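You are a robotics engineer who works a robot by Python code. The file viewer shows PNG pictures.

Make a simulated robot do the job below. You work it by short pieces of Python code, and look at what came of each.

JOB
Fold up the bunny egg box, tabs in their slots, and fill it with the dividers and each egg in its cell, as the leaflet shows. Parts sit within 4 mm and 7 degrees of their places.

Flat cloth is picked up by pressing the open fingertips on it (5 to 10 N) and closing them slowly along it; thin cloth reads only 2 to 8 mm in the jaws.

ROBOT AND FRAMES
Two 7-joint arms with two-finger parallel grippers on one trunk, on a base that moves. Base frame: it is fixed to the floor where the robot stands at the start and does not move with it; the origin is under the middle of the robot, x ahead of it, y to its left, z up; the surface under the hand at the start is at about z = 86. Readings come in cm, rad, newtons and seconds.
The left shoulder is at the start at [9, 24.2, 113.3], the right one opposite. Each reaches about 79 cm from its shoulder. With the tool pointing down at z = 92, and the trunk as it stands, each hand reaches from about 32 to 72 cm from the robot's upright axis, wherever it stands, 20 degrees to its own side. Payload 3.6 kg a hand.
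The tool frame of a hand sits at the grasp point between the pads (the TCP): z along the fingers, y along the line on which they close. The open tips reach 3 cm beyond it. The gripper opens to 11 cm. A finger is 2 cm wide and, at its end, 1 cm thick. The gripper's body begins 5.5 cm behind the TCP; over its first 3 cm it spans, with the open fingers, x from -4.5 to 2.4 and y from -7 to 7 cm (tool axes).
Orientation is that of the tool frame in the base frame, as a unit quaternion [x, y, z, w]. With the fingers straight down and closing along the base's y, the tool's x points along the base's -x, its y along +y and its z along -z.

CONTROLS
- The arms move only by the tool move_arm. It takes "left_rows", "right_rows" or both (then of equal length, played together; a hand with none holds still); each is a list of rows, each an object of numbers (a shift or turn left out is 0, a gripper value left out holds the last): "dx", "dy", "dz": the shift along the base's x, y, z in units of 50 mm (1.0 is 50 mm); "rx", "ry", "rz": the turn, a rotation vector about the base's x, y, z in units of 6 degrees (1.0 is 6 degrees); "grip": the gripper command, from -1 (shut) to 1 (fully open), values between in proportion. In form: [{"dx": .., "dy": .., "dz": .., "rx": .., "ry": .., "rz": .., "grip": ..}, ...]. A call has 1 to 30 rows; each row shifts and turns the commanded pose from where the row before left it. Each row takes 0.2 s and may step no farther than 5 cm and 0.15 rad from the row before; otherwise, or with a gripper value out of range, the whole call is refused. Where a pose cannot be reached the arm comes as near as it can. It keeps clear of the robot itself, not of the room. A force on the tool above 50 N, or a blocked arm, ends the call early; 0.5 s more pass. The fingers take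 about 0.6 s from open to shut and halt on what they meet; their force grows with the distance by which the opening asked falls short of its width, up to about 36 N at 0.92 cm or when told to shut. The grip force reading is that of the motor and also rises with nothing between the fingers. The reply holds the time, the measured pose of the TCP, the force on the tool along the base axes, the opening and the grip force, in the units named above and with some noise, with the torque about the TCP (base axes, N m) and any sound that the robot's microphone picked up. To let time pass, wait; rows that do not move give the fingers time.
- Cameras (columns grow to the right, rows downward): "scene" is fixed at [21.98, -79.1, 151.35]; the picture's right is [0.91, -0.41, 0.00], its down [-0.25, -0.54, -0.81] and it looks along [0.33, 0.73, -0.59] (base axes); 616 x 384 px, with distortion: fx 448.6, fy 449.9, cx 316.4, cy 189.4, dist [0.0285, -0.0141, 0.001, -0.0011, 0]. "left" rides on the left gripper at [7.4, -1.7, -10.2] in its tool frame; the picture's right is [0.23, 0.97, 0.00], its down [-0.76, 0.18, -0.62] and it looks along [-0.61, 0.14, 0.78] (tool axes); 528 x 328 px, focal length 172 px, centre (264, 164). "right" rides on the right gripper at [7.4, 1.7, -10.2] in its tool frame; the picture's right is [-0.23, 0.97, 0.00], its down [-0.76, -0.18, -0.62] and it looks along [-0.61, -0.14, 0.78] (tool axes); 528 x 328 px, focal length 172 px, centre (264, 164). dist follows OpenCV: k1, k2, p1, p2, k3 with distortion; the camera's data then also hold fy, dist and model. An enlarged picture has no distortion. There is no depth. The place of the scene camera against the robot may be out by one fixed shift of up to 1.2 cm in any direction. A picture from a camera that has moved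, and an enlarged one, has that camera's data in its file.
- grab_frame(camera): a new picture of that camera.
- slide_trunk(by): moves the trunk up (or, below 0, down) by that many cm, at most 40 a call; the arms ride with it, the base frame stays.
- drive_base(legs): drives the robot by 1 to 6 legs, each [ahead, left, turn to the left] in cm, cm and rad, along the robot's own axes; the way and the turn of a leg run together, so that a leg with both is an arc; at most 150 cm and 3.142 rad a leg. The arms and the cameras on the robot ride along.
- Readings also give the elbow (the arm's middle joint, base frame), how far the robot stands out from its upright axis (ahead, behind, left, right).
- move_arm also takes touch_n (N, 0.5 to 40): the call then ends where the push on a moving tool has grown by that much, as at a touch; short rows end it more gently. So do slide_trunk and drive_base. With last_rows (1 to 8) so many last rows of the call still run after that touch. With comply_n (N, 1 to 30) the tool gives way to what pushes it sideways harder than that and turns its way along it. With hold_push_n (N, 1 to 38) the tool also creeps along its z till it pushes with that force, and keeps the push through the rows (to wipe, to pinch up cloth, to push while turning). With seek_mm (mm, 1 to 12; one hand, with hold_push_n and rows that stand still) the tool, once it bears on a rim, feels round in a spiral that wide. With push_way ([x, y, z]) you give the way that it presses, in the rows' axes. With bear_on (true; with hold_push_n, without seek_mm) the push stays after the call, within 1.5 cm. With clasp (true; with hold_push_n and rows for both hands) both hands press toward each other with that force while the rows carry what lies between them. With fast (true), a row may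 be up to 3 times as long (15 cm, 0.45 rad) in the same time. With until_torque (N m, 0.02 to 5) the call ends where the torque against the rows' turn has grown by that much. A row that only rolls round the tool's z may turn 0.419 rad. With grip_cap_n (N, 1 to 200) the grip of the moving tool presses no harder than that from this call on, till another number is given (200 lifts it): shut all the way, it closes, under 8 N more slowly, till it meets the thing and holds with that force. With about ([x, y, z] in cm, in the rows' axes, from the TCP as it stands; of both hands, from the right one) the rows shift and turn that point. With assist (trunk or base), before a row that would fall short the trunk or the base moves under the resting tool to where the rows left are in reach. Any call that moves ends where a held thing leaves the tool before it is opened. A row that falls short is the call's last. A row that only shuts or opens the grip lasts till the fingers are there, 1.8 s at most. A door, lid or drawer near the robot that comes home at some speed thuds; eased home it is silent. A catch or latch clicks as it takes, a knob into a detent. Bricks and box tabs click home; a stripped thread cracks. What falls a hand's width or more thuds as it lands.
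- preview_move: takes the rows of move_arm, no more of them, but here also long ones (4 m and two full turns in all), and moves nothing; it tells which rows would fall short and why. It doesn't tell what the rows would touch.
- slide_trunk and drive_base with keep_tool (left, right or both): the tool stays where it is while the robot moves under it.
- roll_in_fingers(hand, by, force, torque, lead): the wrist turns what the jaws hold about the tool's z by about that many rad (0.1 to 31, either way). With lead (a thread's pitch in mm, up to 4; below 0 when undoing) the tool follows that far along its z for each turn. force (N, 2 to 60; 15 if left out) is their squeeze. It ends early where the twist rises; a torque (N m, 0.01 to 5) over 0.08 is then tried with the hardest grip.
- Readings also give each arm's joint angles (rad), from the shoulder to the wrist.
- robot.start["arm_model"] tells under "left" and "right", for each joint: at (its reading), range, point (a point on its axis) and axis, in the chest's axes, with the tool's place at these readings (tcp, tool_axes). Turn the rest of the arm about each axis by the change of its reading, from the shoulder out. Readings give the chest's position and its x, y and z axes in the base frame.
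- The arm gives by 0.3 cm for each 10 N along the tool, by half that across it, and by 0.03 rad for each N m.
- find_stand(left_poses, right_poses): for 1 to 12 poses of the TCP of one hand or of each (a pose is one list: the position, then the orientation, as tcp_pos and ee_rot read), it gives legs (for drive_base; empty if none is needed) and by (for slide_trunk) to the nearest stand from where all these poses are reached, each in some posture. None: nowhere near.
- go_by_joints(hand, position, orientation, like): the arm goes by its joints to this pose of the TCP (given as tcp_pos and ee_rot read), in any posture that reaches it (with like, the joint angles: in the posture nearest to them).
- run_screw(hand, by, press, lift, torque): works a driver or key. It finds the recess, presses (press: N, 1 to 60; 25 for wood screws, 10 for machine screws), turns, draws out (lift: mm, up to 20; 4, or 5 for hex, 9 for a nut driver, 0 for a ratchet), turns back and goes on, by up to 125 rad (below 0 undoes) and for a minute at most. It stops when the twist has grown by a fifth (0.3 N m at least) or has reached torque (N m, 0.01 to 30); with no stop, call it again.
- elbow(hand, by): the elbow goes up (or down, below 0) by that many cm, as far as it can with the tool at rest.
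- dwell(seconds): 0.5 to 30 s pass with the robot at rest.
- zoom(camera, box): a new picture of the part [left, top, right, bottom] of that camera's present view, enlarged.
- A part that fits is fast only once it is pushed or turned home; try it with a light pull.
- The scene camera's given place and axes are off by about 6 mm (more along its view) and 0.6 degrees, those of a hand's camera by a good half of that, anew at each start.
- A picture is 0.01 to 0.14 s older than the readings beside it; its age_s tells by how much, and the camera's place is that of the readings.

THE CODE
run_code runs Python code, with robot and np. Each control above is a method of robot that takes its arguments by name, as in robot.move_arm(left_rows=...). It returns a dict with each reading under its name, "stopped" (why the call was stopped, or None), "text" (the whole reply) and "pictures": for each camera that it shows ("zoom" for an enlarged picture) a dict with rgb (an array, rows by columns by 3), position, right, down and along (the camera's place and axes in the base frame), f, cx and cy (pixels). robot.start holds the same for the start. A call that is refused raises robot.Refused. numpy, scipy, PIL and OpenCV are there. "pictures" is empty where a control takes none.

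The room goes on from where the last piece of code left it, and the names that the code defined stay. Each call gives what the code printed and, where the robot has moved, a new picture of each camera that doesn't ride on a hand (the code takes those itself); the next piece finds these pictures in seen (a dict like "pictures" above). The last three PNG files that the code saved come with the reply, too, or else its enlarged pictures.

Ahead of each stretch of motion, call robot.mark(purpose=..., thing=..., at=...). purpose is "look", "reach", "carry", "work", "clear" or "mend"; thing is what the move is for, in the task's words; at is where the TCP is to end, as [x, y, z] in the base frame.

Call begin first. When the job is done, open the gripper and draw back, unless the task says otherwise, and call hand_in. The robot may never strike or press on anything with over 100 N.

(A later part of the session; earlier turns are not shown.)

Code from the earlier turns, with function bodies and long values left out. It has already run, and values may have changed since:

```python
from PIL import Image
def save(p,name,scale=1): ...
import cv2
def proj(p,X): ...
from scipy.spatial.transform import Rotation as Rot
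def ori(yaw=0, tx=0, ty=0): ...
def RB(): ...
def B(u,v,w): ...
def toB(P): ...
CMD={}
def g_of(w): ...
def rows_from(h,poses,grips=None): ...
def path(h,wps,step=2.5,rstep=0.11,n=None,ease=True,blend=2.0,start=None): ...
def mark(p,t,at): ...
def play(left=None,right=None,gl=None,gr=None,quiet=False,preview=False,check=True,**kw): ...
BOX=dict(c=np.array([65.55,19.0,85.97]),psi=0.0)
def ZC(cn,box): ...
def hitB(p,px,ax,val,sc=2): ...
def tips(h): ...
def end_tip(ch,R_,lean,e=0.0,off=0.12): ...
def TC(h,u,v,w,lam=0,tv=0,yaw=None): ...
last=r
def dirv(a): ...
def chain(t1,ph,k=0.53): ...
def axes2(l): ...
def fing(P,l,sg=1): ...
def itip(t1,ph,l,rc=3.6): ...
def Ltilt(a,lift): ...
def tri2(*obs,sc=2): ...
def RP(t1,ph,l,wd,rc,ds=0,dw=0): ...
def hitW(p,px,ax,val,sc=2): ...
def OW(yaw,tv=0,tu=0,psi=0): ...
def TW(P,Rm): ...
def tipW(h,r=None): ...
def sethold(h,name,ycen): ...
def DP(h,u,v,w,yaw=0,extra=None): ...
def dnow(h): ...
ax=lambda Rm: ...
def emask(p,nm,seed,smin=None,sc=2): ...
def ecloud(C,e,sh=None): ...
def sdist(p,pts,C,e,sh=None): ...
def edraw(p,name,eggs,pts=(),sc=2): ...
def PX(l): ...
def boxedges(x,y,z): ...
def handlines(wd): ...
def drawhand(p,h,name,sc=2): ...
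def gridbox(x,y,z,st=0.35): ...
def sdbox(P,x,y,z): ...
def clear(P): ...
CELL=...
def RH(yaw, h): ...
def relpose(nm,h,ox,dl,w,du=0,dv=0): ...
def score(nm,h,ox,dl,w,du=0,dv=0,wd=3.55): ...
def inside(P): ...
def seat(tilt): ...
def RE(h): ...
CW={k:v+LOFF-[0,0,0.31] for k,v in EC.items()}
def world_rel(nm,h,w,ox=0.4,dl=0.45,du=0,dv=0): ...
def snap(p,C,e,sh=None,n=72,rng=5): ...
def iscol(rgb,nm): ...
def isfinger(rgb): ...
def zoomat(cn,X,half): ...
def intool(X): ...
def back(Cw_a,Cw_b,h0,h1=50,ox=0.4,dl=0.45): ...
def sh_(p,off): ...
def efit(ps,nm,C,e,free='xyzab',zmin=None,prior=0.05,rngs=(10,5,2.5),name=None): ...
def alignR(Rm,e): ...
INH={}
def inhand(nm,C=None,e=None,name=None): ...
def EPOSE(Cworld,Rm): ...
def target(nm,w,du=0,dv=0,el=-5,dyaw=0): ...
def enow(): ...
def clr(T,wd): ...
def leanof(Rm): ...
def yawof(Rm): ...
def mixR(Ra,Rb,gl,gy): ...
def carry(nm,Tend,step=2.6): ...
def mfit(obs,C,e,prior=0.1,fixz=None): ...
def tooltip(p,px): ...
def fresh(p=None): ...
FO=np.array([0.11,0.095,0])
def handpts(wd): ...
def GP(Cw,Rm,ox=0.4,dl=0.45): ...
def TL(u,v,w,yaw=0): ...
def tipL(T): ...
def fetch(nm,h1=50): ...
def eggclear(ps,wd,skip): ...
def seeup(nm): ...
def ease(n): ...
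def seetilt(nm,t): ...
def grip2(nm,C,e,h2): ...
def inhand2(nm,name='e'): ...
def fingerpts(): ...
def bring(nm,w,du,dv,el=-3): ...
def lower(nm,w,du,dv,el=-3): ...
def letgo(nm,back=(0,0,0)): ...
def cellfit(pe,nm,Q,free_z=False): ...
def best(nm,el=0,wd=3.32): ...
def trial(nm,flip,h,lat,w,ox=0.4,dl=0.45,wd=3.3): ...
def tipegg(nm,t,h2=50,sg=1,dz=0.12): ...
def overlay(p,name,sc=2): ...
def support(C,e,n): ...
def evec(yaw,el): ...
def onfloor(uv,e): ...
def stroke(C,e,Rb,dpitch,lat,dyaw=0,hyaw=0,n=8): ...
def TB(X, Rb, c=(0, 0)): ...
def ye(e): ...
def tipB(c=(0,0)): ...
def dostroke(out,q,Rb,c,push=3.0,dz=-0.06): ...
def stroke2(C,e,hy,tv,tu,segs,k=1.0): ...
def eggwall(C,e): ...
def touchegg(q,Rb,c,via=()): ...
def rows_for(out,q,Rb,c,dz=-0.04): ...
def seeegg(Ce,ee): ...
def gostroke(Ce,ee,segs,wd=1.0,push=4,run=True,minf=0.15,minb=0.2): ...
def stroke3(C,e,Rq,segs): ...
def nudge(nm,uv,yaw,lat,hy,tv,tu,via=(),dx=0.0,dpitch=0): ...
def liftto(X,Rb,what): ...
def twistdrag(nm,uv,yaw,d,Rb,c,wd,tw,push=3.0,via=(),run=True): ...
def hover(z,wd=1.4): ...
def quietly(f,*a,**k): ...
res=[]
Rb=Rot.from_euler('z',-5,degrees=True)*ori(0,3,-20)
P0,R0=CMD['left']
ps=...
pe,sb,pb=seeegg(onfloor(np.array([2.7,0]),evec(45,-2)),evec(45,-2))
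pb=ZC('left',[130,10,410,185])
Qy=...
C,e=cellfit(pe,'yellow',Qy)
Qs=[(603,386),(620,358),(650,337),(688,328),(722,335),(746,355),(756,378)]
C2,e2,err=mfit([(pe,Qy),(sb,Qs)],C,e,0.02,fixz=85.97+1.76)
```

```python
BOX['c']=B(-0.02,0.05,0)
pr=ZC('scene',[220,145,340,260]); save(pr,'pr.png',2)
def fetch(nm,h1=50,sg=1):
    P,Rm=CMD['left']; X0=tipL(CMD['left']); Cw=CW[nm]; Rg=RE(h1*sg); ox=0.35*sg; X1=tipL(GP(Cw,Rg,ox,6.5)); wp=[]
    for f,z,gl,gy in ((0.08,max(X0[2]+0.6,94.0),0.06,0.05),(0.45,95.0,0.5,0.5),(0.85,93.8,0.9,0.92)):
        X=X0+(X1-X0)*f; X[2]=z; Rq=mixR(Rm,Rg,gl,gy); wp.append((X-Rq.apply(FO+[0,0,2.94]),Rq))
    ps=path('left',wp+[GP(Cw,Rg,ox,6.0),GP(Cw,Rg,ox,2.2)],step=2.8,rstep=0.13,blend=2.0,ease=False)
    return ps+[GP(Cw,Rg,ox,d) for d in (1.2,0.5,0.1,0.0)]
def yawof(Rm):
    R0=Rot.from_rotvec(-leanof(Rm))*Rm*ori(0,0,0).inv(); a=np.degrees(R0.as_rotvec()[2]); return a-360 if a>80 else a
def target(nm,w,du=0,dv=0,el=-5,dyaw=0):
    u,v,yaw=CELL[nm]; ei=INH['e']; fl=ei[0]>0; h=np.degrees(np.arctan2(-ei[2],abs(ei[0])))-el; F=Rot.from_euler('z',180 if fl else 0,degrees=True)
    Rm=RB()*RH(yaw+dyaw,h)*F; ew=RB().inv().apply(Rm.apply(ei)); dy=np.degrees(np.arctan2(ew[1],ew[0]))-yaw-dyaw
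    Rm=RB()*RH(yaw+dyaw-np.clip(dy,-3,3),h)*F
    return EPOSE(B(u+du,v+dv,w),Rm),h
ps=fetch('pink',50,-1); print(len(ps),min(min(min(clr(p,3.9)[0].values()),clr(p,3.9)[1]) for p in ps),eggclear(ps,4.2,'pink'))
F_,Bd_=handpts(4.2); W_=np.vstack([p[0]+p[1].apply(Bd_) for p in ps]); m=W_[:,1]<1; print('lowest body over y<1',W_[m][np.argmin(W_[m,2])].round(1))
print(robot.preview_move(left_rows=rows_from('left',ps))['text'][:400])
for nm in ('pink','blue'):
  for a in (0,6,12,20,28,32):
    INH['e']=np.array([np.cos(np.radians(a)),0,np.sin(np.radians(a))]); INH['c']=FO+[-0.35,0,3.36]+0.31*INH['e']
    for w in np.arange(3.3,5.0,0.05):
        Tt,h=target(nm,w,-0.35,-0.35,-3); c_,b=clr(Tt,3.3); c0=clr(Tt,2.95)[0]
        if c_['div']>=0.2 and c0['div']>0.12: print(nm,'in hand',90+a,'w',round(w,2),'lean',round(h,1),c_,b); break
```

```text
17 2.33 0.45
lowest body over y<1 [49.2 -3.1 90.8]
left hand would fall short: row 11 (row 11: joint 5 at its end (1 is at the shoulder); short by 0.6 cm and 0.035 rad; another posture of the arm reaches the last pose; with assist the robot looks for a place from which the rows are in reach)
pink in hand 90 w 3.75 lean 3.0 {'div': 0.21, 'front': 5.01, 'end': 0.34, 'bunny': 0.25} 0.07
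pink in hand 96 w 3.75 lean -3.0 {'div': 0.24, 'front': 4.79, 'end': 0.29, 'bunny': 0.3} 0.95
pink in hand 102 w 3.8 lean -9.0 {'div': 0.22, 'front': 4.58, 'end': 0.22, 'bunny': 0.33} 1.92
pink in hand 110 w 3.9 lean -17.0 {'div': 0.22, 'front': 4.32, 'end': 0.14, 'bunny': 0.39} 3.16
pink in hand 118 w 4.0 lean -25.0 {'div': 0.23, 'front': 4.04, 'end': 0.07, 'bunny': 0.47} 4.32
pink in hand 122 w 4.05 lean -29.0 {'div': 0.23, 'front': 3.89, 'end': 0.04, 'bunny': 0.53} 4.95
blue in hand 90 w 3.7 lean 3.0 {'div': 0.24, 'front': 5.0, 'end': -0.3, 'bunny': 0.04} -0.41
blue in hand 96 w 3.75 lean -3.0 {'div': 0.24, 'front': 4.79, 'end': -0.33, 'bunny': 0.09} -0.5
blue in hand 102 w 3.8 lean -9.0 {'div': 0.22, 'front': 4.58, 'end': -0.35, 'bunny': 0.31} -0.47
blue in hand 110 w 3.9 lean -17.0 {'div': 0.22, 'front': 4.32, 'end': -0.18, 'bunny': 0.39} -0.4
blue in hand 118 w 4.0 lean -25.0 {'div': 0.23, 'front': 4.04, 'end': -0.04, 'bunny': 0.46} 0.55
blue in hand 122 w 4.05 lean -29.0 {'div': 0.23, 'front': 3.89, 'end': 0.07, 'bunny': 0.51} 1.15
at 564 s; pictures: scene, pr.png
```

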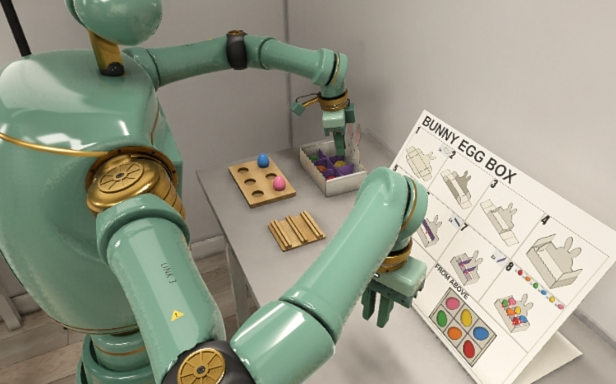

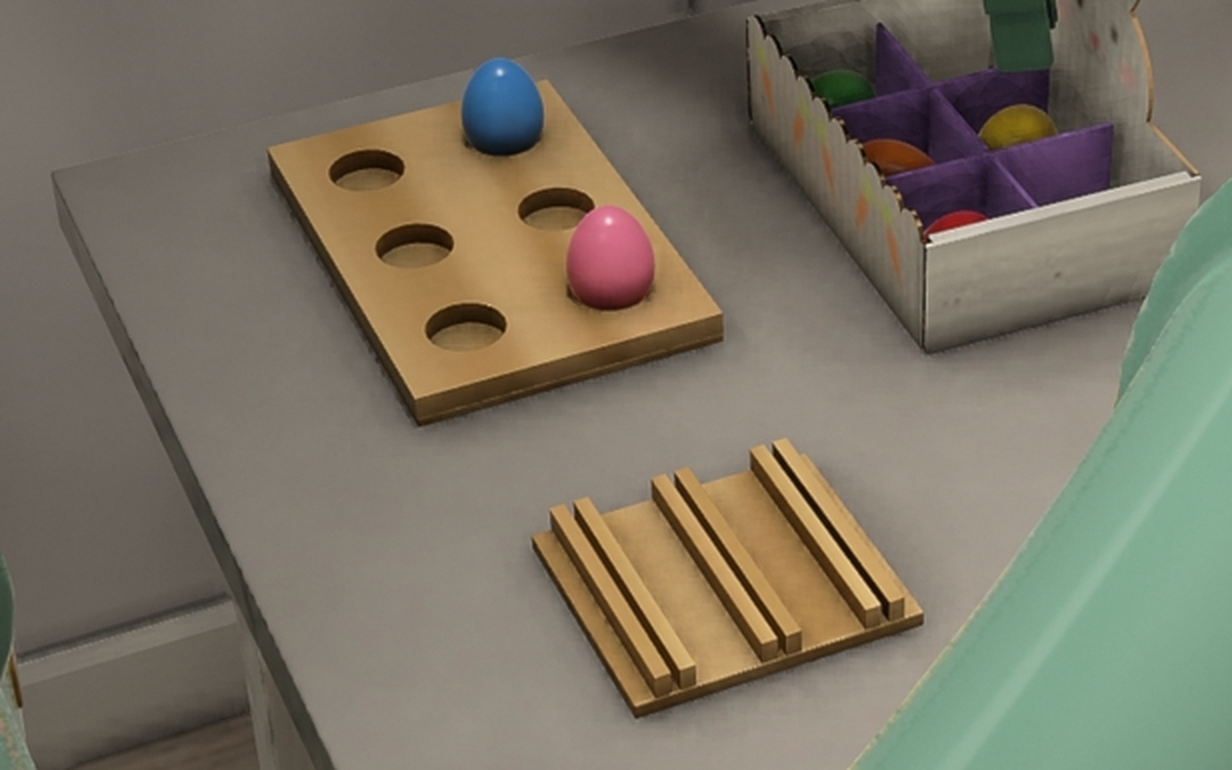

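```python
def RA(A,h): # flipped hand: its x along azimuth A; top leaning by h toward A
    return Rot.from_euler('z',A,degrees=True)*ori(0,0,h)*Rot.from_euler('z',180,degrees=True)
def LY(lean,yaw): return Rot.from_rotvec(lean)*ori(yaw,0,0)
def swing(Ra,ya,Rb,yb,gl,gy): return LY(leanof(Ra)*(1-gl)+leanof(Rb)*gl,ya*(1-gy)+yb*gy)
def fetchA(nm,A,h1=50,ya=None):
    P,Rm=CMD['left']; ya=yawof(Rm) if ya is None else ya; X0=tipL(CMD['left']); Cw=CW[nm]; Rg=RA(A,-h1); X1=tipL(GP(Cw,Rg,-0.35,6.5)); wp=[]
    for f,z,gl,gy in ((0.15,max(X0[2]+0.6,94.0),0.04,0.06),(0.35,95.0,0.2,0.3),(0.6,95.0,0.45,0.6),(0.88,93.8,0.88,0.92)):
        X=X0+(X1-X0)*f; X[2]=z; Rq=swing(Rm,ya,Rg,A-180,gl,gy); wp.append((X-Rq.apply(FO+[0,0,2.94]),Rq))
    ps=path('left',wp+[GP(Cw,Rg,-0.35,6.0),GP(Cw,Rg,-0.35,2.2)],step=2.8,rstep=0.14,blend=2.0,ease=False)
    return ps+[GP(Cw,Rg,-0.35,d) for d in (1.2,0.5,0.1,0.0)]
def prev(ps):
    k=max(1,int(np.ceil(len(ps)/30))); return robot.preview_move(left_rows=rows_from('left',ps[::-1][::k][::-1]))['text'][:260]
print({k:np.round(v,2) for k,v in last.items() if 'joint' in k})
for A in (60,30,0,-20,-45,-70):
  for nm in ('pink','blue'):
    ps=fetchA(nm,A); Cw=CW[nm]; tp=[GP(Cw,RA(A,h),-0.3,0) for h in (-30,-10,5,20,0,-25,-45 if nm=='pink' else -60)]
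    print(A,nm,len(ps),'box',min(min(min(clr(p,3.9)[0].values()),clr(p,3.9)[1]) for p in ps+tp),'eggs',eggclear(ps+tp,4.2,nm) if nm=='pink' else '',prev(ps+tp))
```

```text
{'left_joint angles': array([ 1.74,  0.35, -1.48,  1.56,  2.01, -1.94,  1.29]), 'right_joint angles': array([ 1.97,  1.57, -1.64,  2.15,  2.36, -2.08,  0.78]), "left joints allow a turn about the tool's z of": array([ 4.71, -2.27])}
60 pink 19 box 2.49 eggs 0.44 every row is in reach
60 blue 19 box 2.48 eggs  every row is in reach
30 pink 22 box 2.42 eggs 0.44 left hand would fall short: row 15, 16, 17, 18, 19, 20, 21, 22 (row 15: the arm would meet the robot's body; short by 0.4 cm and 0.035 rad; another posture of the arm reaches the last pose; with assist the robot looks for a place from which the rows are in rea
30 blue 22 box 2.41 eggs  left hand would fall short: row 15, 16, 17, 18, 19, 29 (row 15: joint 4 at its end (1 is at the shoulder); short by 0.5 cm and 0.035 rad; the last pose is in reach with the trunk moved by 5.0 cm; with assist the robot looks for a place from which the rows are 
0 pink 25 box 2.41 eggs 0.44 left hand would fall short: row 9, 10, 11, 12, 13 (row 9: joint 4 at its end (1 is at the shoulder); short by 2.0 cm and 0.227 rad; the last pose is in reach with the trunk moved by 5.0 cm; with assist the robot looks for a place from which the rows are in rea
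0 blue 25 box 2.42 eggs  left hand would fall short: row 7, 8, 9, 10, 11, 12, 13, 14, 16 (row 7: joint 4 at its end (1 is at the shoulder); short by 1.5 cm and 0.14 rad; the last pose is in reach with the trunk moved by 5.0 cm; with assist the robot looks for a place from which the ro
-20 pink 27 box 2.45 eggs 0.44 left hand would fall short: row 8, 9, 10, 11, 12, 13, 14, 17 (row 8: joint 4 at its end (1 is at the shoulder); short by 0.5 cm and 0.07 rad; the last pose is in reach with the trunk moved by 5.0 cm; with assist the robot looks for a place from which the rows 
-20 blue 27 box 2.45 eggs  left hand would fall short: row 7, 8, 9, 10, 11, 12, 13, 14, 15, 17 (row 7: joint 4 at its end (1 is at the shoulder); short by 0.6 cm and 0.07 rad; the last pose is in reach with the trunk moved by 10.0 cm; with assist the robot looks for a place from which t
-45 pink 30 box 2.47 eggs 0.44 left hand would fall short: row 10, 11, 12, 13, 14, 15, 16, 19 (row 10: joint 4 at its end (1 is at the shoulder); short by 0.9 cm and 0.14 rad; the last pose is in reach with the trunk moved by 5.0 cm; with assist the robot looks for a place from which the ro
-45 blue 30 box 2.47 eggs  left hand would fall short: row 9, 10, 11, 12, 13, 14, 15, 16, 19 (row 9: joint 4 at its end (1 is at the shoulder); short by 0.4 cm and 0.052 rad; the last pose is in reach with the trunk moved by 5.0 cm; with assist the robot looks for a place from which the
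-70 pink 33 box 2.56 eggs 0.44 every row is in reach
-70 blue 33 box 2.56 eggs  every row is in reach
at 564 s; pictures: scene
```

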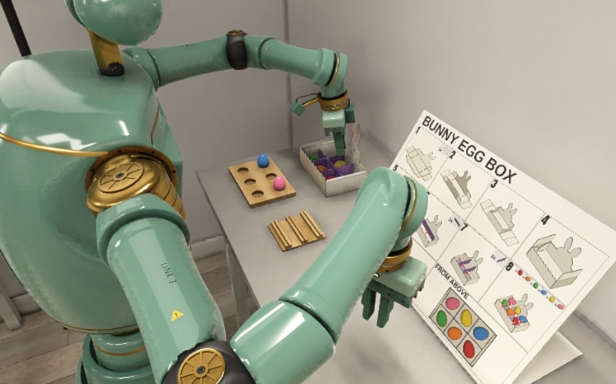

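```python
A=-70
ps=fetchA('blue',A); print(len(ps),min(min(min(clr(p,4.2)[0].values()),clr(p,4.2)[1]) for p in ps),eggclear(ps,4.2,'blue'))
mark('reach','blue egg',ps[-1][0])
r=play(left=ps[:-4],gl=g_of(4.3),quiet=True); print(r['stopped'],r['left_width'])
def seeupA(nm,name='e'):
    Cw=CW[nm]; pe=zoomat('left',Cw,36); fresh(pe)
    C,e,n=efit([pe],nm,Cw+[0,0,0.31],[0,0,1],'xy',name=name); CW[nm]=C-[0,0,0.31]; print(nm,Cw.round(2),CW[nm].round(2),n,'rel',(intool(CW[nm])-FO-[0,0,2.94]).round(2)); return pe
pe=seeupA('blue'); ps_=zoomat('scene',CW['blue']+[0,0,2],30); save(ps_,'e1.png',2)
```

```text
33 2.53 0.45
None 4.31
blue [50.82 17.59 88.2 ] [50.86 17.65 88.2 ] [90] rel [-0.25 -0.02  2.17]
at 570 s; pictures: scene, e0.png, e1.png
```

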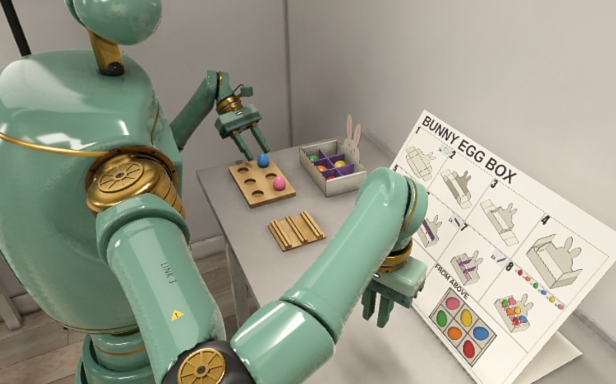

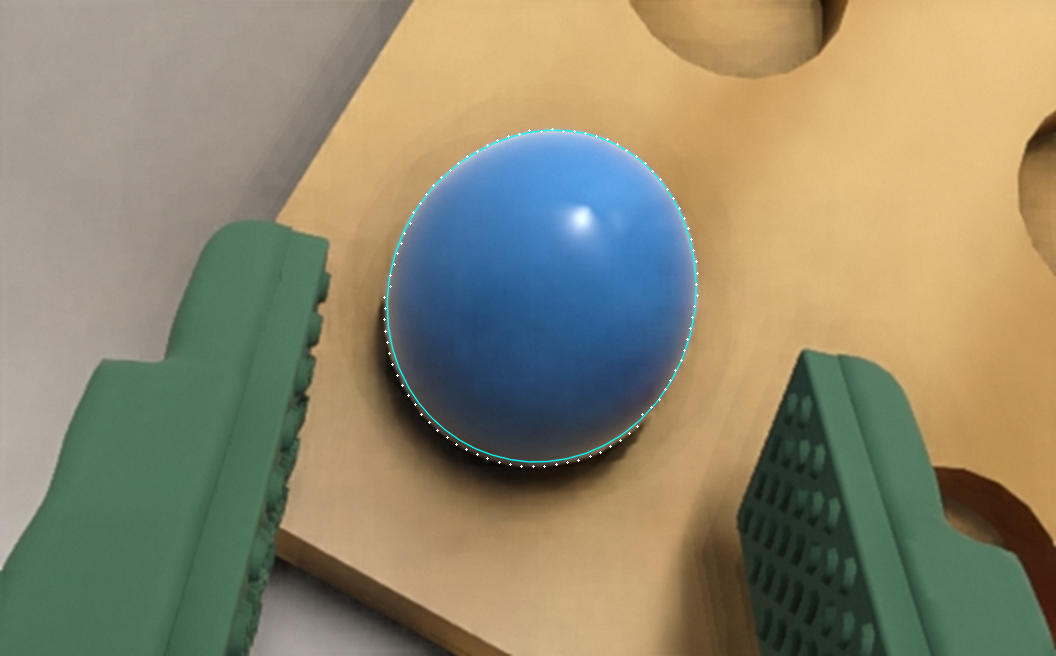

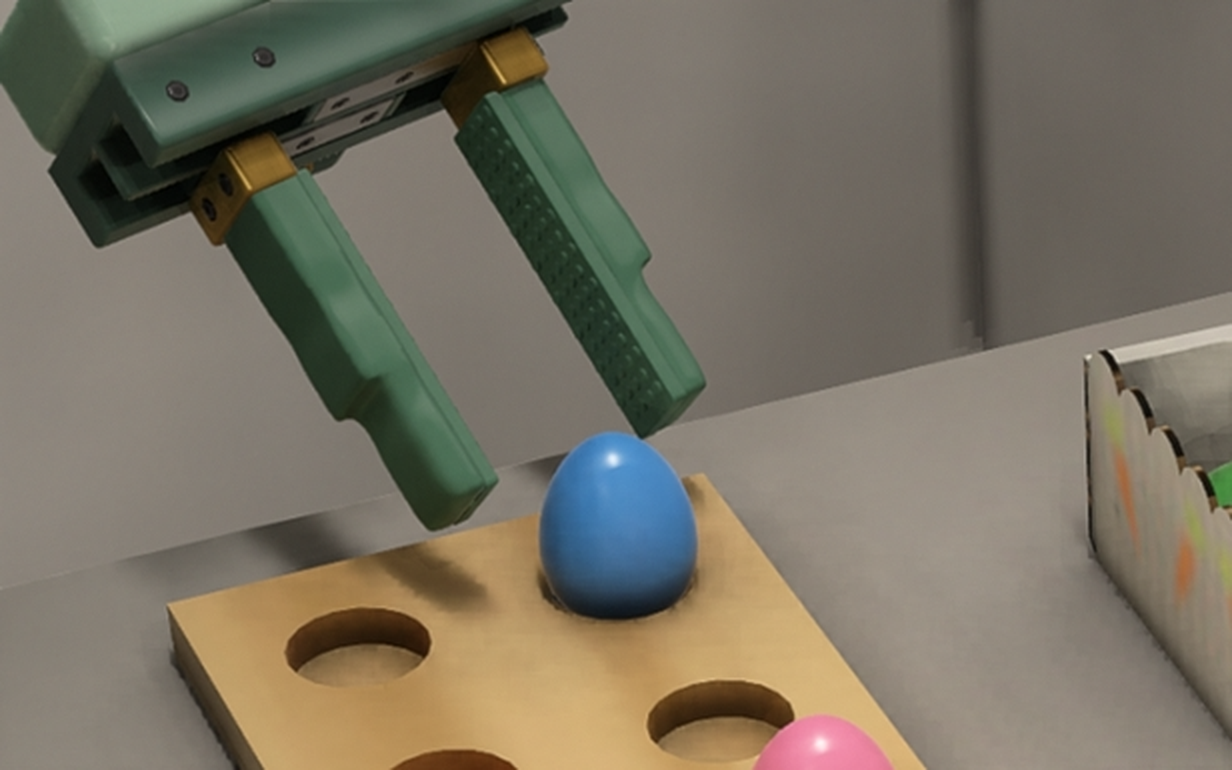

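```python
def tipeggA(nm,t,h2,A,dz=0.2,h1=50):
    Cw=CW[nm]; T=GP(Cw,RA(A,-h1),-0.3,0.0); a=np.r_[dirv(A),0]
    mark('reach',nm+' egg',T[0])
    r=play(left=[GP(Cw,RA(A,-h1),-0.3,d) for d in (1.3,0.55,0.12,0.0)],quiet=True); fresh(); print('rel',(intool(Cw)-FO-[0,0,2.94]).round(2))
    r=play(left=[T]*4,gl=[None,-1],grip_cap_n=8,quiet=True); print('grip',r['left_width'],r['left_finger_force'],r['left_contact_force'])
    if not 2.7<r['left_width']<3.25: raise RuntimeError('grip')
    d=0.08*a+[0,0,dz]; n=int(np.ceil(t/7.0))+1
    st=[GP(Cw+d*x+[0,0,0.42*np.sin(np.pi*x)**0.6],RA(A,-h1+t*x),-0.3,0.0) for x in np.clip(ease(n),0,0.99999)]
    mark('work',nm+' egg (tip it in its socket)',st[-1][0])
    r=play(left=st,quiet=True); print('tipped',r['stopped'],r['left_width'],r['left_contact_force'])
    n=int(np.ceil((t+h2-h1)/7.0))+1; C2=Cw+d+[0,0,-0.03]
    ps=[st[-1]]*2+[GP(Cw+d+(C2-Cw-d)*x,RA(A,-h1+t-(t+h2-h1)*x),-(0.3+0.1*x),0.45*x) for x in ease(n)]
    print('swing clear',eggclear(ps,3.9,nm))
    mark('reach',nm+' egg (grip it crosswise)',ps[-1][0])
    r=play(left=ps,gl=g_of(4.0),quiet=True)
    pe=zoomat('left',Cw,36); fresh(pe); ps_=zoomat('scene',Cw,22)
    save(pe,'e0.png',2); save(ps_,'e1.png',2); return pe,ps_
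def seetiltA(nm,t,A,pe):
    a=np.r_[dirv(A),0]; Cw=CW[nm]+0.08*a; e0=np.sin(np.radians(t))*a+[0,0,np.cos(np.radians(t))]
    C,e,n=efit([pe],nm,Cw+0.31*e0,e0,'xyzab',prior=0.1,name='e')
    print(C.round(2),e.round(3),'tilt',np.degrees(np.arccos(e[2])).round(1),'az',np.degrees(np.arctan2(e[1],e[0])).round(1),n,'widest',(C-0.31*e).round(2),'rel',(intool(C-0.31*e)-FO-[0,0,2.94]).round(2)); return C,e
pe,ps_=tipeggA('blue',76,56,A)
C,e=seetiltA('blue',63,A,pe); edraw(ps_,'e1.png',[(C,e)])
```

```text
rel [-0.39  0.04 -0.19]
grip 3.02 7.9 [-0.3, -0.5, 1.2]
tipped None 3.02 [-0.6, 0.3, -0.5]
swing clear 0.54
[51.14 17.33 88.43] [ 0.306 -0.921  0.241] tilt 76.1 az -71.6 [90] widest [51.04 17.61 88.36] rel [-0.17 -0.11  0.63]
at 580 s; pictures: scene, e0.png, e1.png
```

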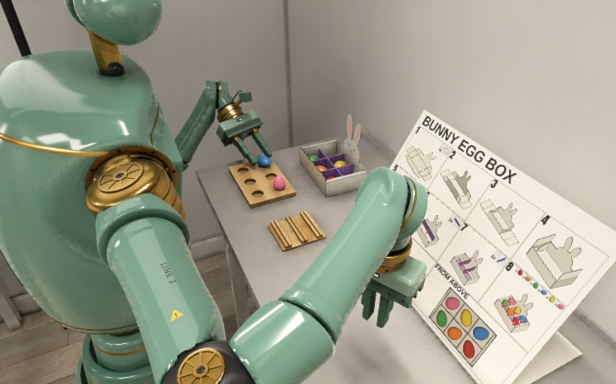

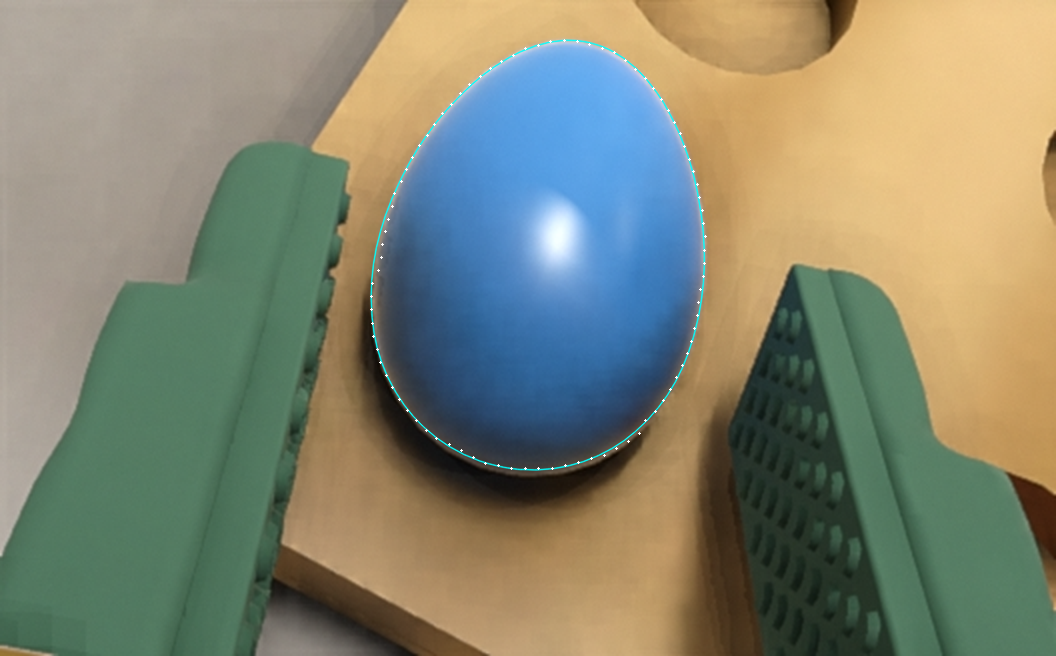

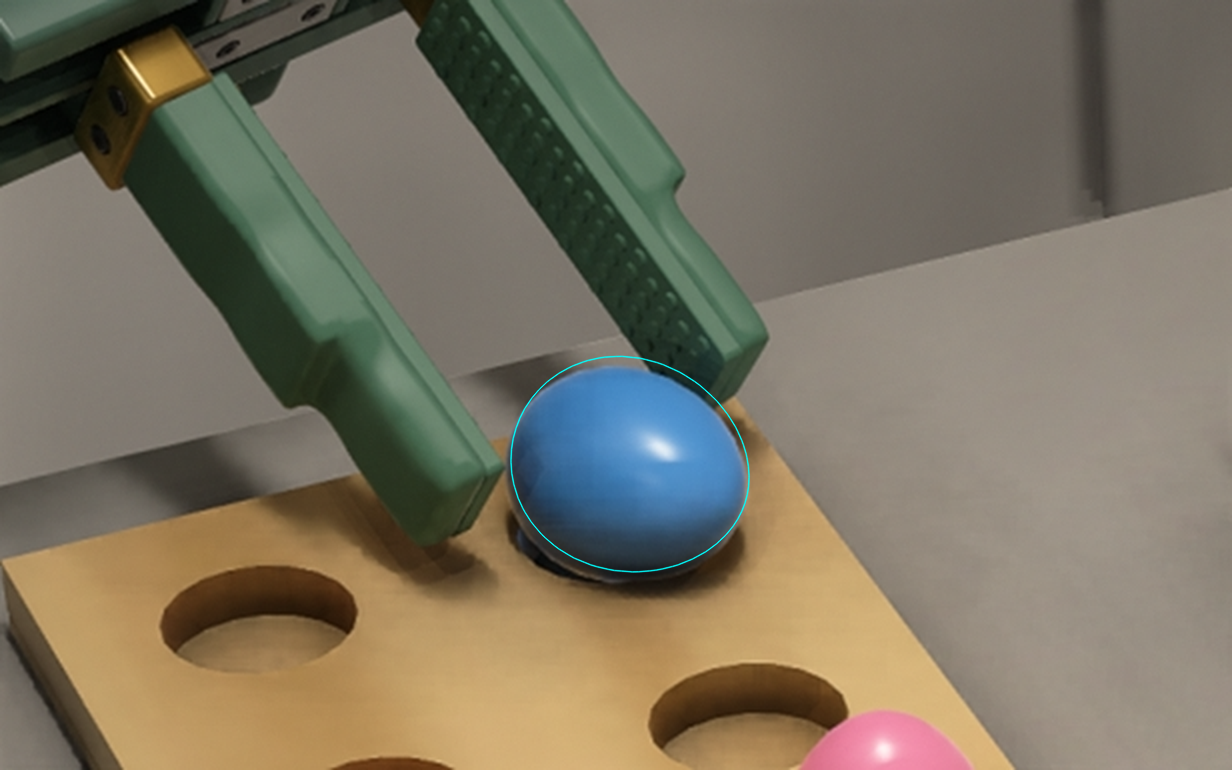

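```python
Qh=[(565,40),(630,65),(678,128),(705,230),(695,345),(655,418),(595,459),(530,470),(460,452),(400,400),(372,310),(385,215),(430,128),(495,65)]
Qs=[(508,462),(528,408),(570,375),(615,366),(670,376),(720,410),(748,470),(738,525),(690,566),(630,581),(565,568),(522,522)]
for obs in ([(pe,Qh)],[(pe,Qh),(ps_,Qs)],[(ps_,Qs)]):
    C2,e2,err=mfit(obs,C,e,0.05); print(C2.round(2),'tilt',np.degrees(np.arccos(e2[2])).round(1),'az',np.degrees(np.arctan2(e2[1],e2[0])).round(1),(C2-0.31*e2).round(2),err)
```

```text
[51.12 17.4  88.58] tilt 80.0 az -70.6 [51.02 17.68 88.52] 0.012
[51.12 17.28 88.33] tilt 72.3 az -68.4 [51.01 17.56 88.23] 0.067
[51.01 16.99 88.52] tilt 72.7 az -66.8 [50.89 17.26 88.43] 0.037
at 580 s; pictures: none, as the robot has not moved
```

```python
def grip2A(nm,C,e,h2,A):
    R2=alignR(RA(A,-h2),e); Cw=C-0.31*e; T=GP(Cw,R2,-0.35,0.42)
    n=max(2,int(np.ceil((R2*CMD['left'][1].inv()).magnitude()/0.11)))
    ps=path('left',[T],step=1,n=n)+[T]*3
    mark('reach',nm+' egg (grip it crosswise)',T[0])
    r=play(left=ps,gl=[None]*n+[-1],grip_cap_n=8,quiet=True); print('grip',r['left_width'],r['left_finger_force'],r['left_contact_force'])
    if not 2.75<r['left_width']<3.25: raise RuntimeError('grip')
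    INH['c']=R2.inv().apply(C-T[0]); INH['e']=R2.inv().apply(e); print('planned',INH['c'].round(2),INH['e'].round(3))
    mark('carry',nm+' egg',T[0]+[0,0,1.5])
    r=play(left=[(T[0]+[0,0,z],R2) for z in (0.25,0.8,1.6)],quiet=True)
    inhand2(nm)
def ev(t,az): return np.r_[dirv(az)*np.sin(np.radians(t)),np.cos(np.radians(t))]
e=ev(74,-70.5); C=np.array([51.03,17.60,88.31])+0.31*e
grip2A('blue',C,e,47,A); print(enow())
ps_=zoomat('scene',CW['blue']+[0,0,1.5],22); P,Rm=CMD['left']; edraw(ps_,'e1.png',[(P+Rm.apply(INH['c']),Rm.apply(INH['e']))])
```

```text
grip 3.0 7.5 [0.1, -0.1, 0.6]
planned [0.03 0.1  3.52] [ 0.857 -0.     0.515]
in hand [-0.05  0.07  3.39] [ 0.908 -0.004  0.419] [72] width 3.0
(array([-14.69,   9.09,   4.15]), np.float64(-69.5), np.float64(22.1))
at 584 s; pictures: scene, e0.png, e1.png
```

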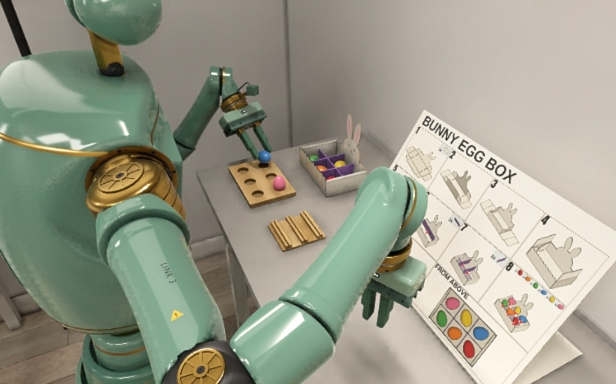

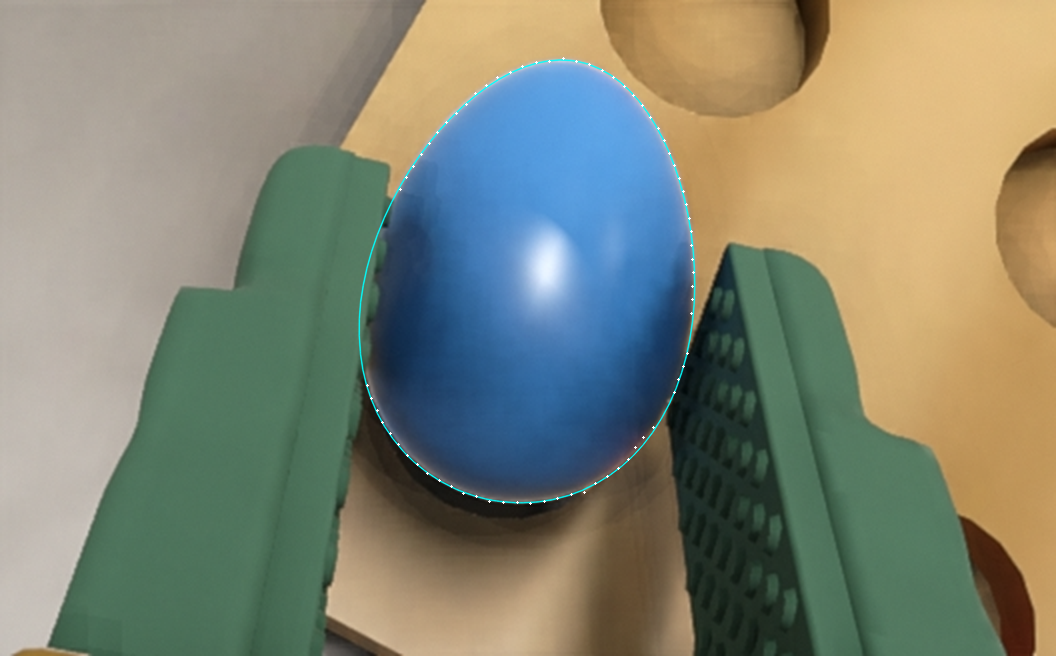

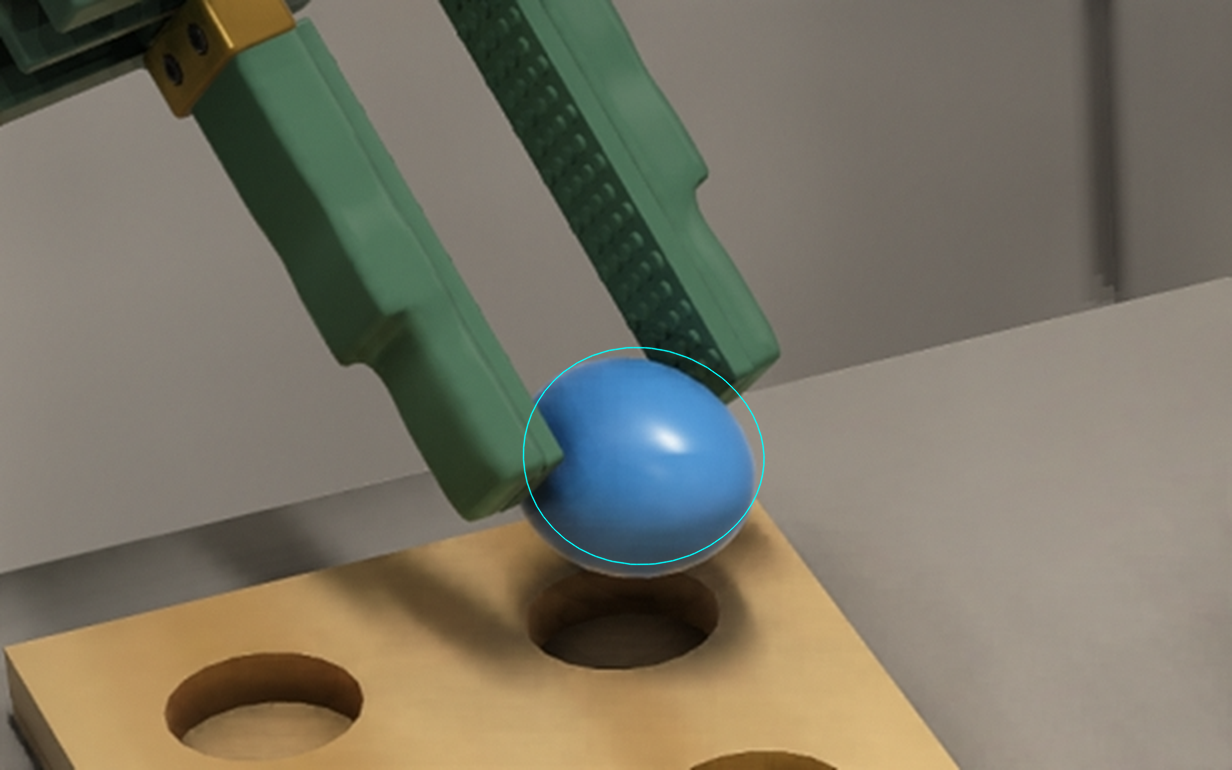

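```python
a_=np.radians(28); INH['e']=np.array([np.cos(a_),0,np.sin(a_)]); INH['c']=np.array([-0.03,0.08,3.43])
for el in (-5,-3,0):
  for du,dv in ((-0.1,0.05),(-0.2,-0.05)):
    for w in np.arange(3.3,5.0,0.05):
        Tt,h=target('blue',w,du,dv,el); c_,b=clr(Tt,3.38); c0=clr(Tt,3.0)[0]
        if c_['div']>=0.2 and c0['div']>0.12 and c_['end']>0.1: print(el,du,dv,'w',round(w,2),'lean',round(h,1),c_,b); break
T,h=target('blue',6.3,-0.15,0.0,-2); ps=carry('blue',T)
print(len(ps),[min(min(clr(p,3.0)[0].values()),clr(p,3.0)[1]) for p in ps],eggclear(ps,3.0,'blue'),prev(ps+[target('blue',4.0,-0.15,0,-2)[0]]))
print([round(min(clear(toB(ecloud(p[0]+p[1].apply(INH['c']),p[1].apply(INH['e']))[::7])).values()),1) for p in ps])
```

```text
-5 -0.1 0.05 w 4.1 lean -23.0 {'div': 0.32, 'front': 4.4, 'end': 0.11, 'bunny': 0.11} 0.28
-5 -0.2 -0.05 w 4.1 lean -23.0 {'div': 0.32, 'front': 4.31, 'end': 0.11, 'bunny': 0.21} 0.3
-3 -0.1 0.05 w 4.1 lean -25.0 {'div': 0.28, 'front': 4.32, 'end': 0.15, 'bunny': 0.13} 0.58
-3 -0.2 -0.05 w 4.1 lean -25.0 {'div': 0.28, 'front': 4.23, 'end': 0.13, 'bunny': 0.23} 0.58
0 -0.1 0.05 w 4.1 lean -28.0 {'div': 0.24, 'front': 4.19, 'end': 0.2, 'bunny': 0.16} 0.8
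0 -0.2 -0.05 w 4.1 lean -28.0 {'div': 0.24, 'front': 4.1, 'end': 0.16, 'bunny': 0.26} 0.93
14 [6.22, 5.82, 5.32, 4.28, 3.4, 3.06, 3.18, 3.48, 3.51, 3.64, 2.75, 1.53, 0.93, 0.41] 3.49 every row is in reach
[7.1, 6.5, 5.8, 4.6, 3.5, 2.5, 2.0, 1.9, 2.6, 3.5, 3.1, 2.4, 1.7, 1.3]
at 584 s; pictures: scene
```

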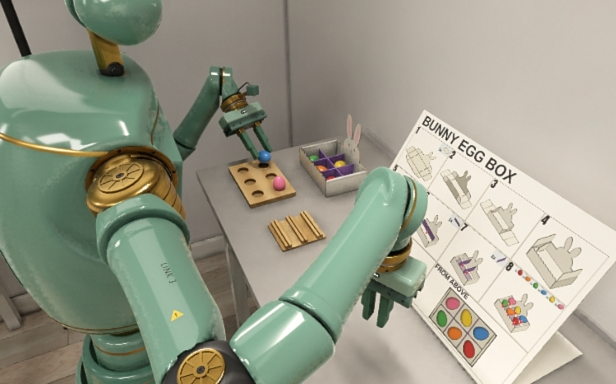

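```python
pb=bring('blue',4.1,-0.35,0.05,el=-2)
pb=ZC('left',[130,0,430,187]); overlay(pb,'pb.png')
P,Rm=CMD['left']; Cb=P+Rm.apply(INH['c']); eb=Rm.apply(INH['e'])
pe=zoomat('left',Cb,36); edraw(pe,'e0.png',[(Cb,eb)]); sb=ZC('scene',[315,130,375,190]); edraw(sb,'sb.png',[(Cb,eb)]); print(clr(CMD['left'],3.0))
```

```text
rows 14 clear 0.56 3.48
None 3.0 (array([ 2.27, -5.  ,  6.28]), np.float64(-45.0), np.float64(-1.8))
({'div': 2.45, 'front': 5.08, 'end': 2.16, 'bunny': 0.61}, 1.56)
at 587 s; pictures: scene, pb.png, e0.png, sb.png
```

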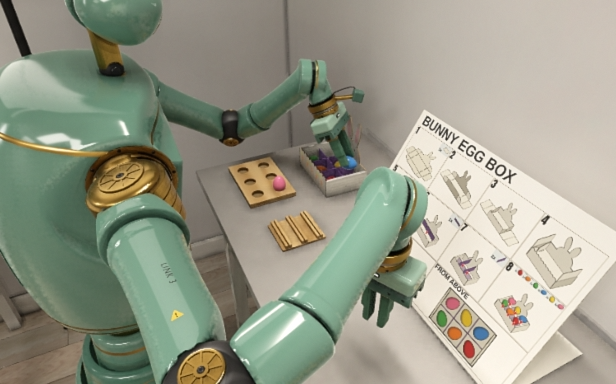

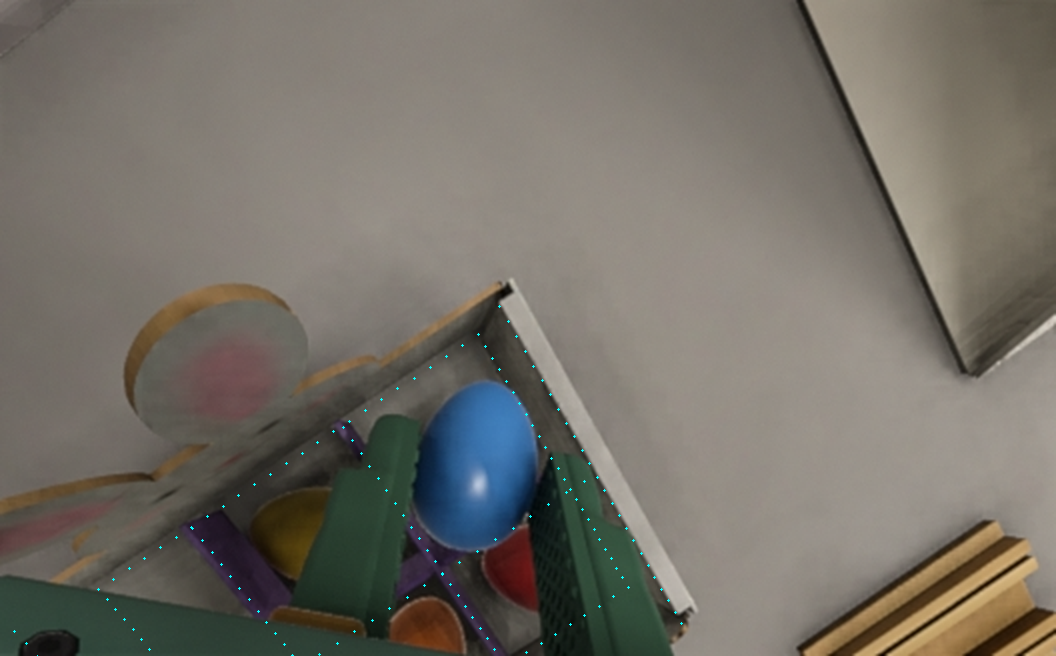

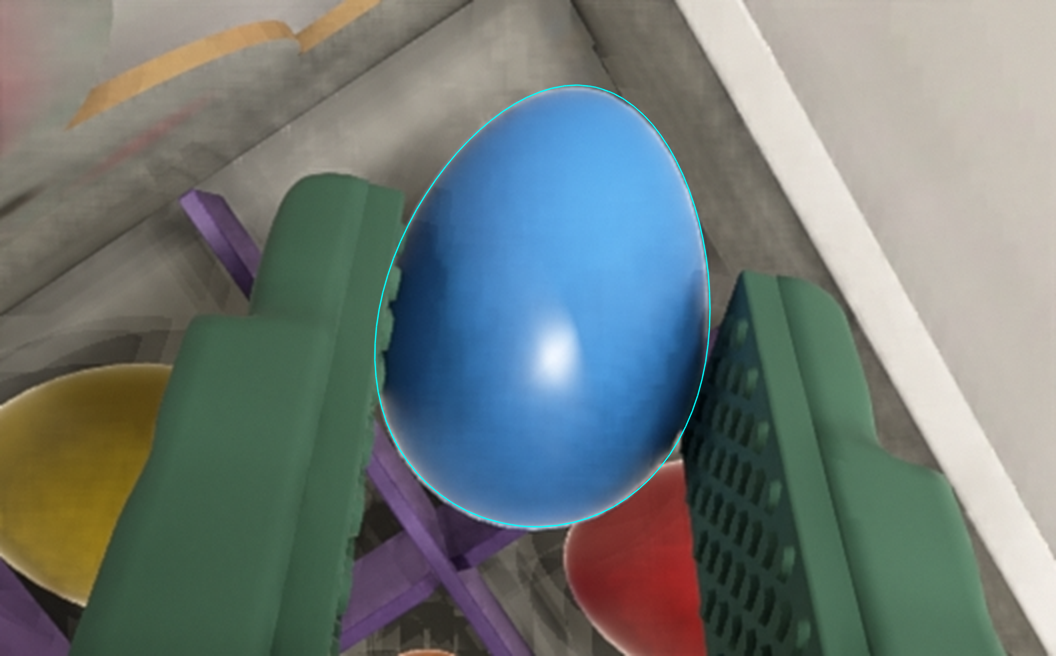

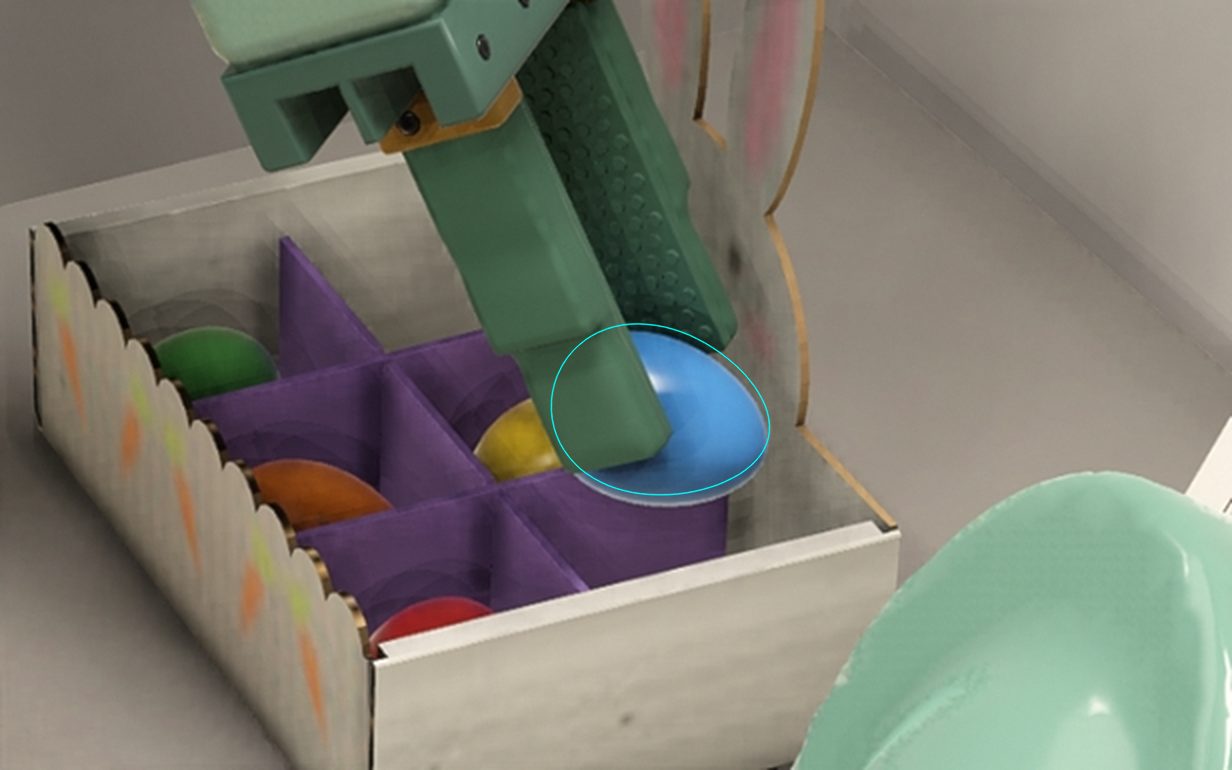

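```python
Qs=[(632,332),(680,345),(730,373),(760,410),(766,440),(755,470),(720,497),(670,506),(620,498),(575,473)]
Qh=[(575,87),(630,105),(680,172),(705,265),(682,432),(640,487),(580,521),(530,528),(460,511),(405,460),(415,210),(460,148),(520,100)]
for obs in ([(sb,Qs)],[(pe,Qh)],[(pe,Qh),(sb,Qs)]):
    C2,e2,err=mfit(obs,Cb,eb,0.08); print(toB(C2).round(2),ye(RB().inv().apply(e2)),err)
def drawfing(p,name,wd):
    overlay(p,name); im=np.array(Image.open(name)); P,Rm=CMD['left']
    for s in (-1,1):
        for x in (-1,1):
            for y in (0,1.07):
                X=np.array([P+Rm.apply(FO+[x,s*(wd/2+y),z]) for z in (2.94,1.0)]); q=(proj(p,X)+.5)*2-.5; cv2.line(im,tuple(np.round(q[0]).astype(int)),tuple(np.round(q[1]).astype(int)),(255,255,0),1)
    Image.fromarray(im).save(name)
drawfing(sb,'sb.png',3.0)
pc=ZC('left',[190,70,350,170]); drawfing(pc,'pc.png',3.0)
```

```text
[ 2.22 -5.07  6.09] (np.float64(-48.8), np.float64(-3.2)) 0.054
[ 2.26 -4.98  6.31] (np.float64(-44.7), np.float64(0.2)) 0.012
[ 2.24 -5.01  6.06] (np.float64(-44.8), np.float64(-5.1)) 0.059
at 587 s; pictures: sb.png, pc.png
```

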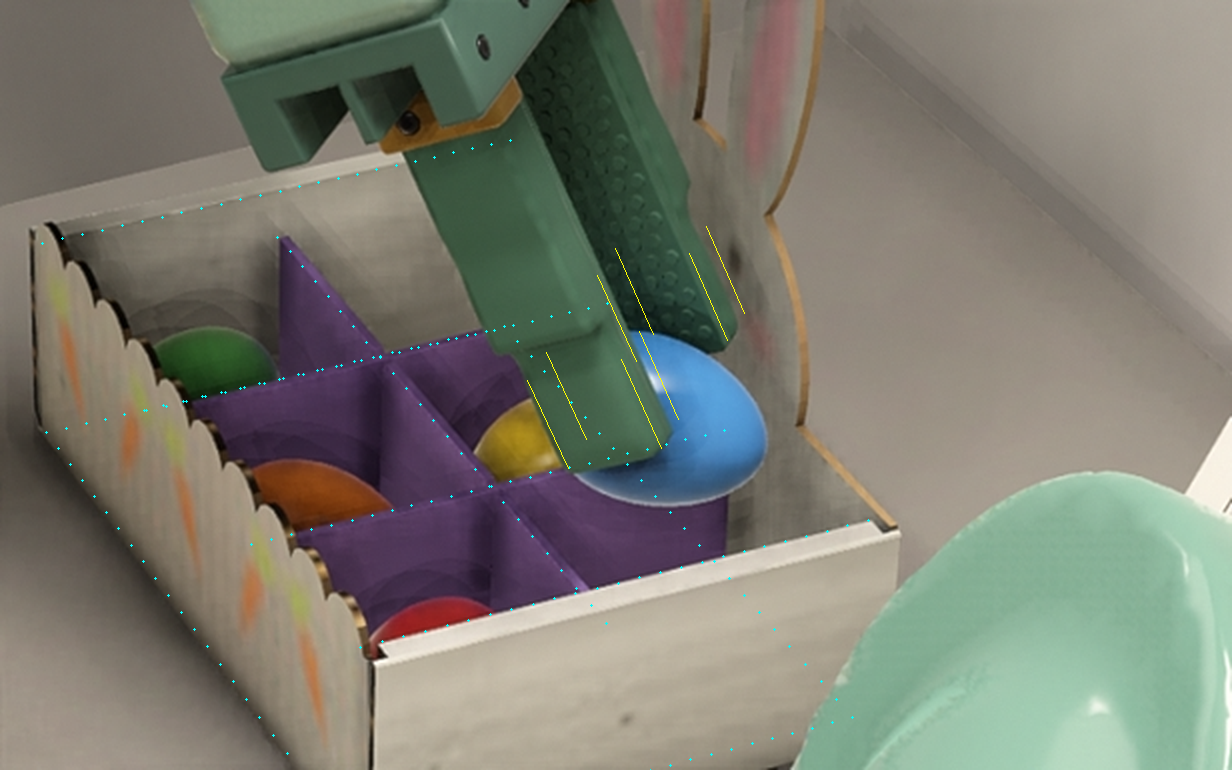

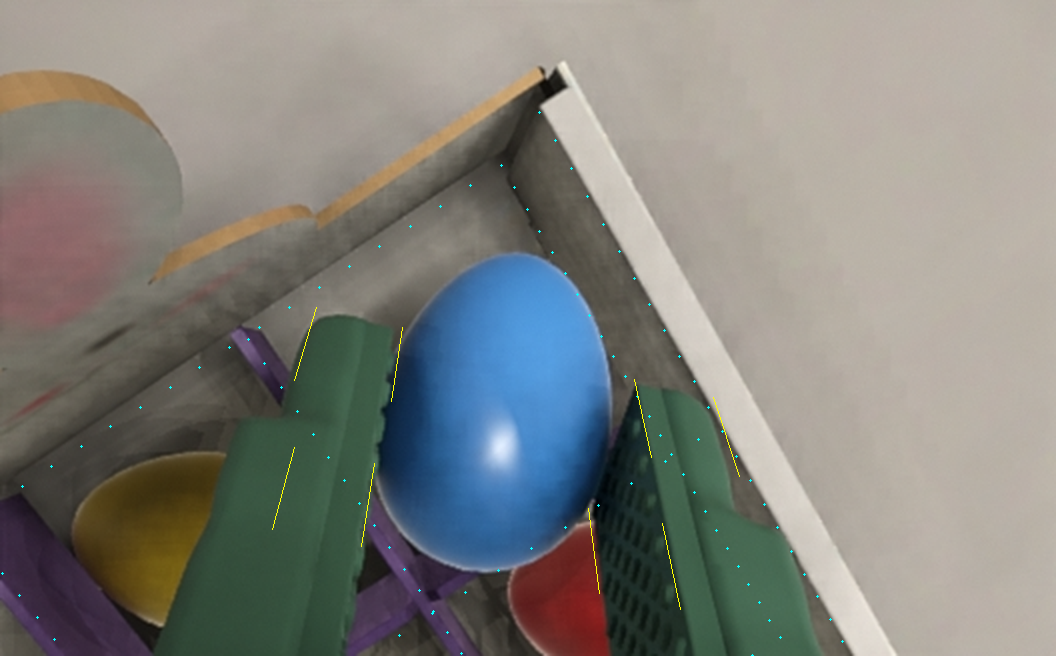

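```python
BOX['c']=B(0.13,-0.04,0)
print(clr(target('blue',4.2,-0.14,0.06,-2)[0],3.38))
r,pb=lower('blue',4.2,-0.14,0.06,el=-2)
pc=ZC('left',[190,70,350,170]); drawfing(pc,'pc.png',3.0); sb=ZC('scene',[315,130,375,190]); drawfing(sb,'sb.png',3.0)
```

```text
({'div': 0.37, 'front': 4.27, 'end': 0.26, 'bunny': 0.18}, 0.79)
None [-0.17, -0.03, -0.07] (array([ 2.59, -5.34,  4.27]), np.float64(-45.0), np.float64(-1.8)) {'div': 0.46, 'front': 4.47, 'end': 0.35, 'bunny': 0.31} ({'div': 0.43, 'front': 4.35, 'end': 0.26, 'bunny': 0.18}, 0.74)
at 589 s; pictures: scene, pc.png, sb.png
```

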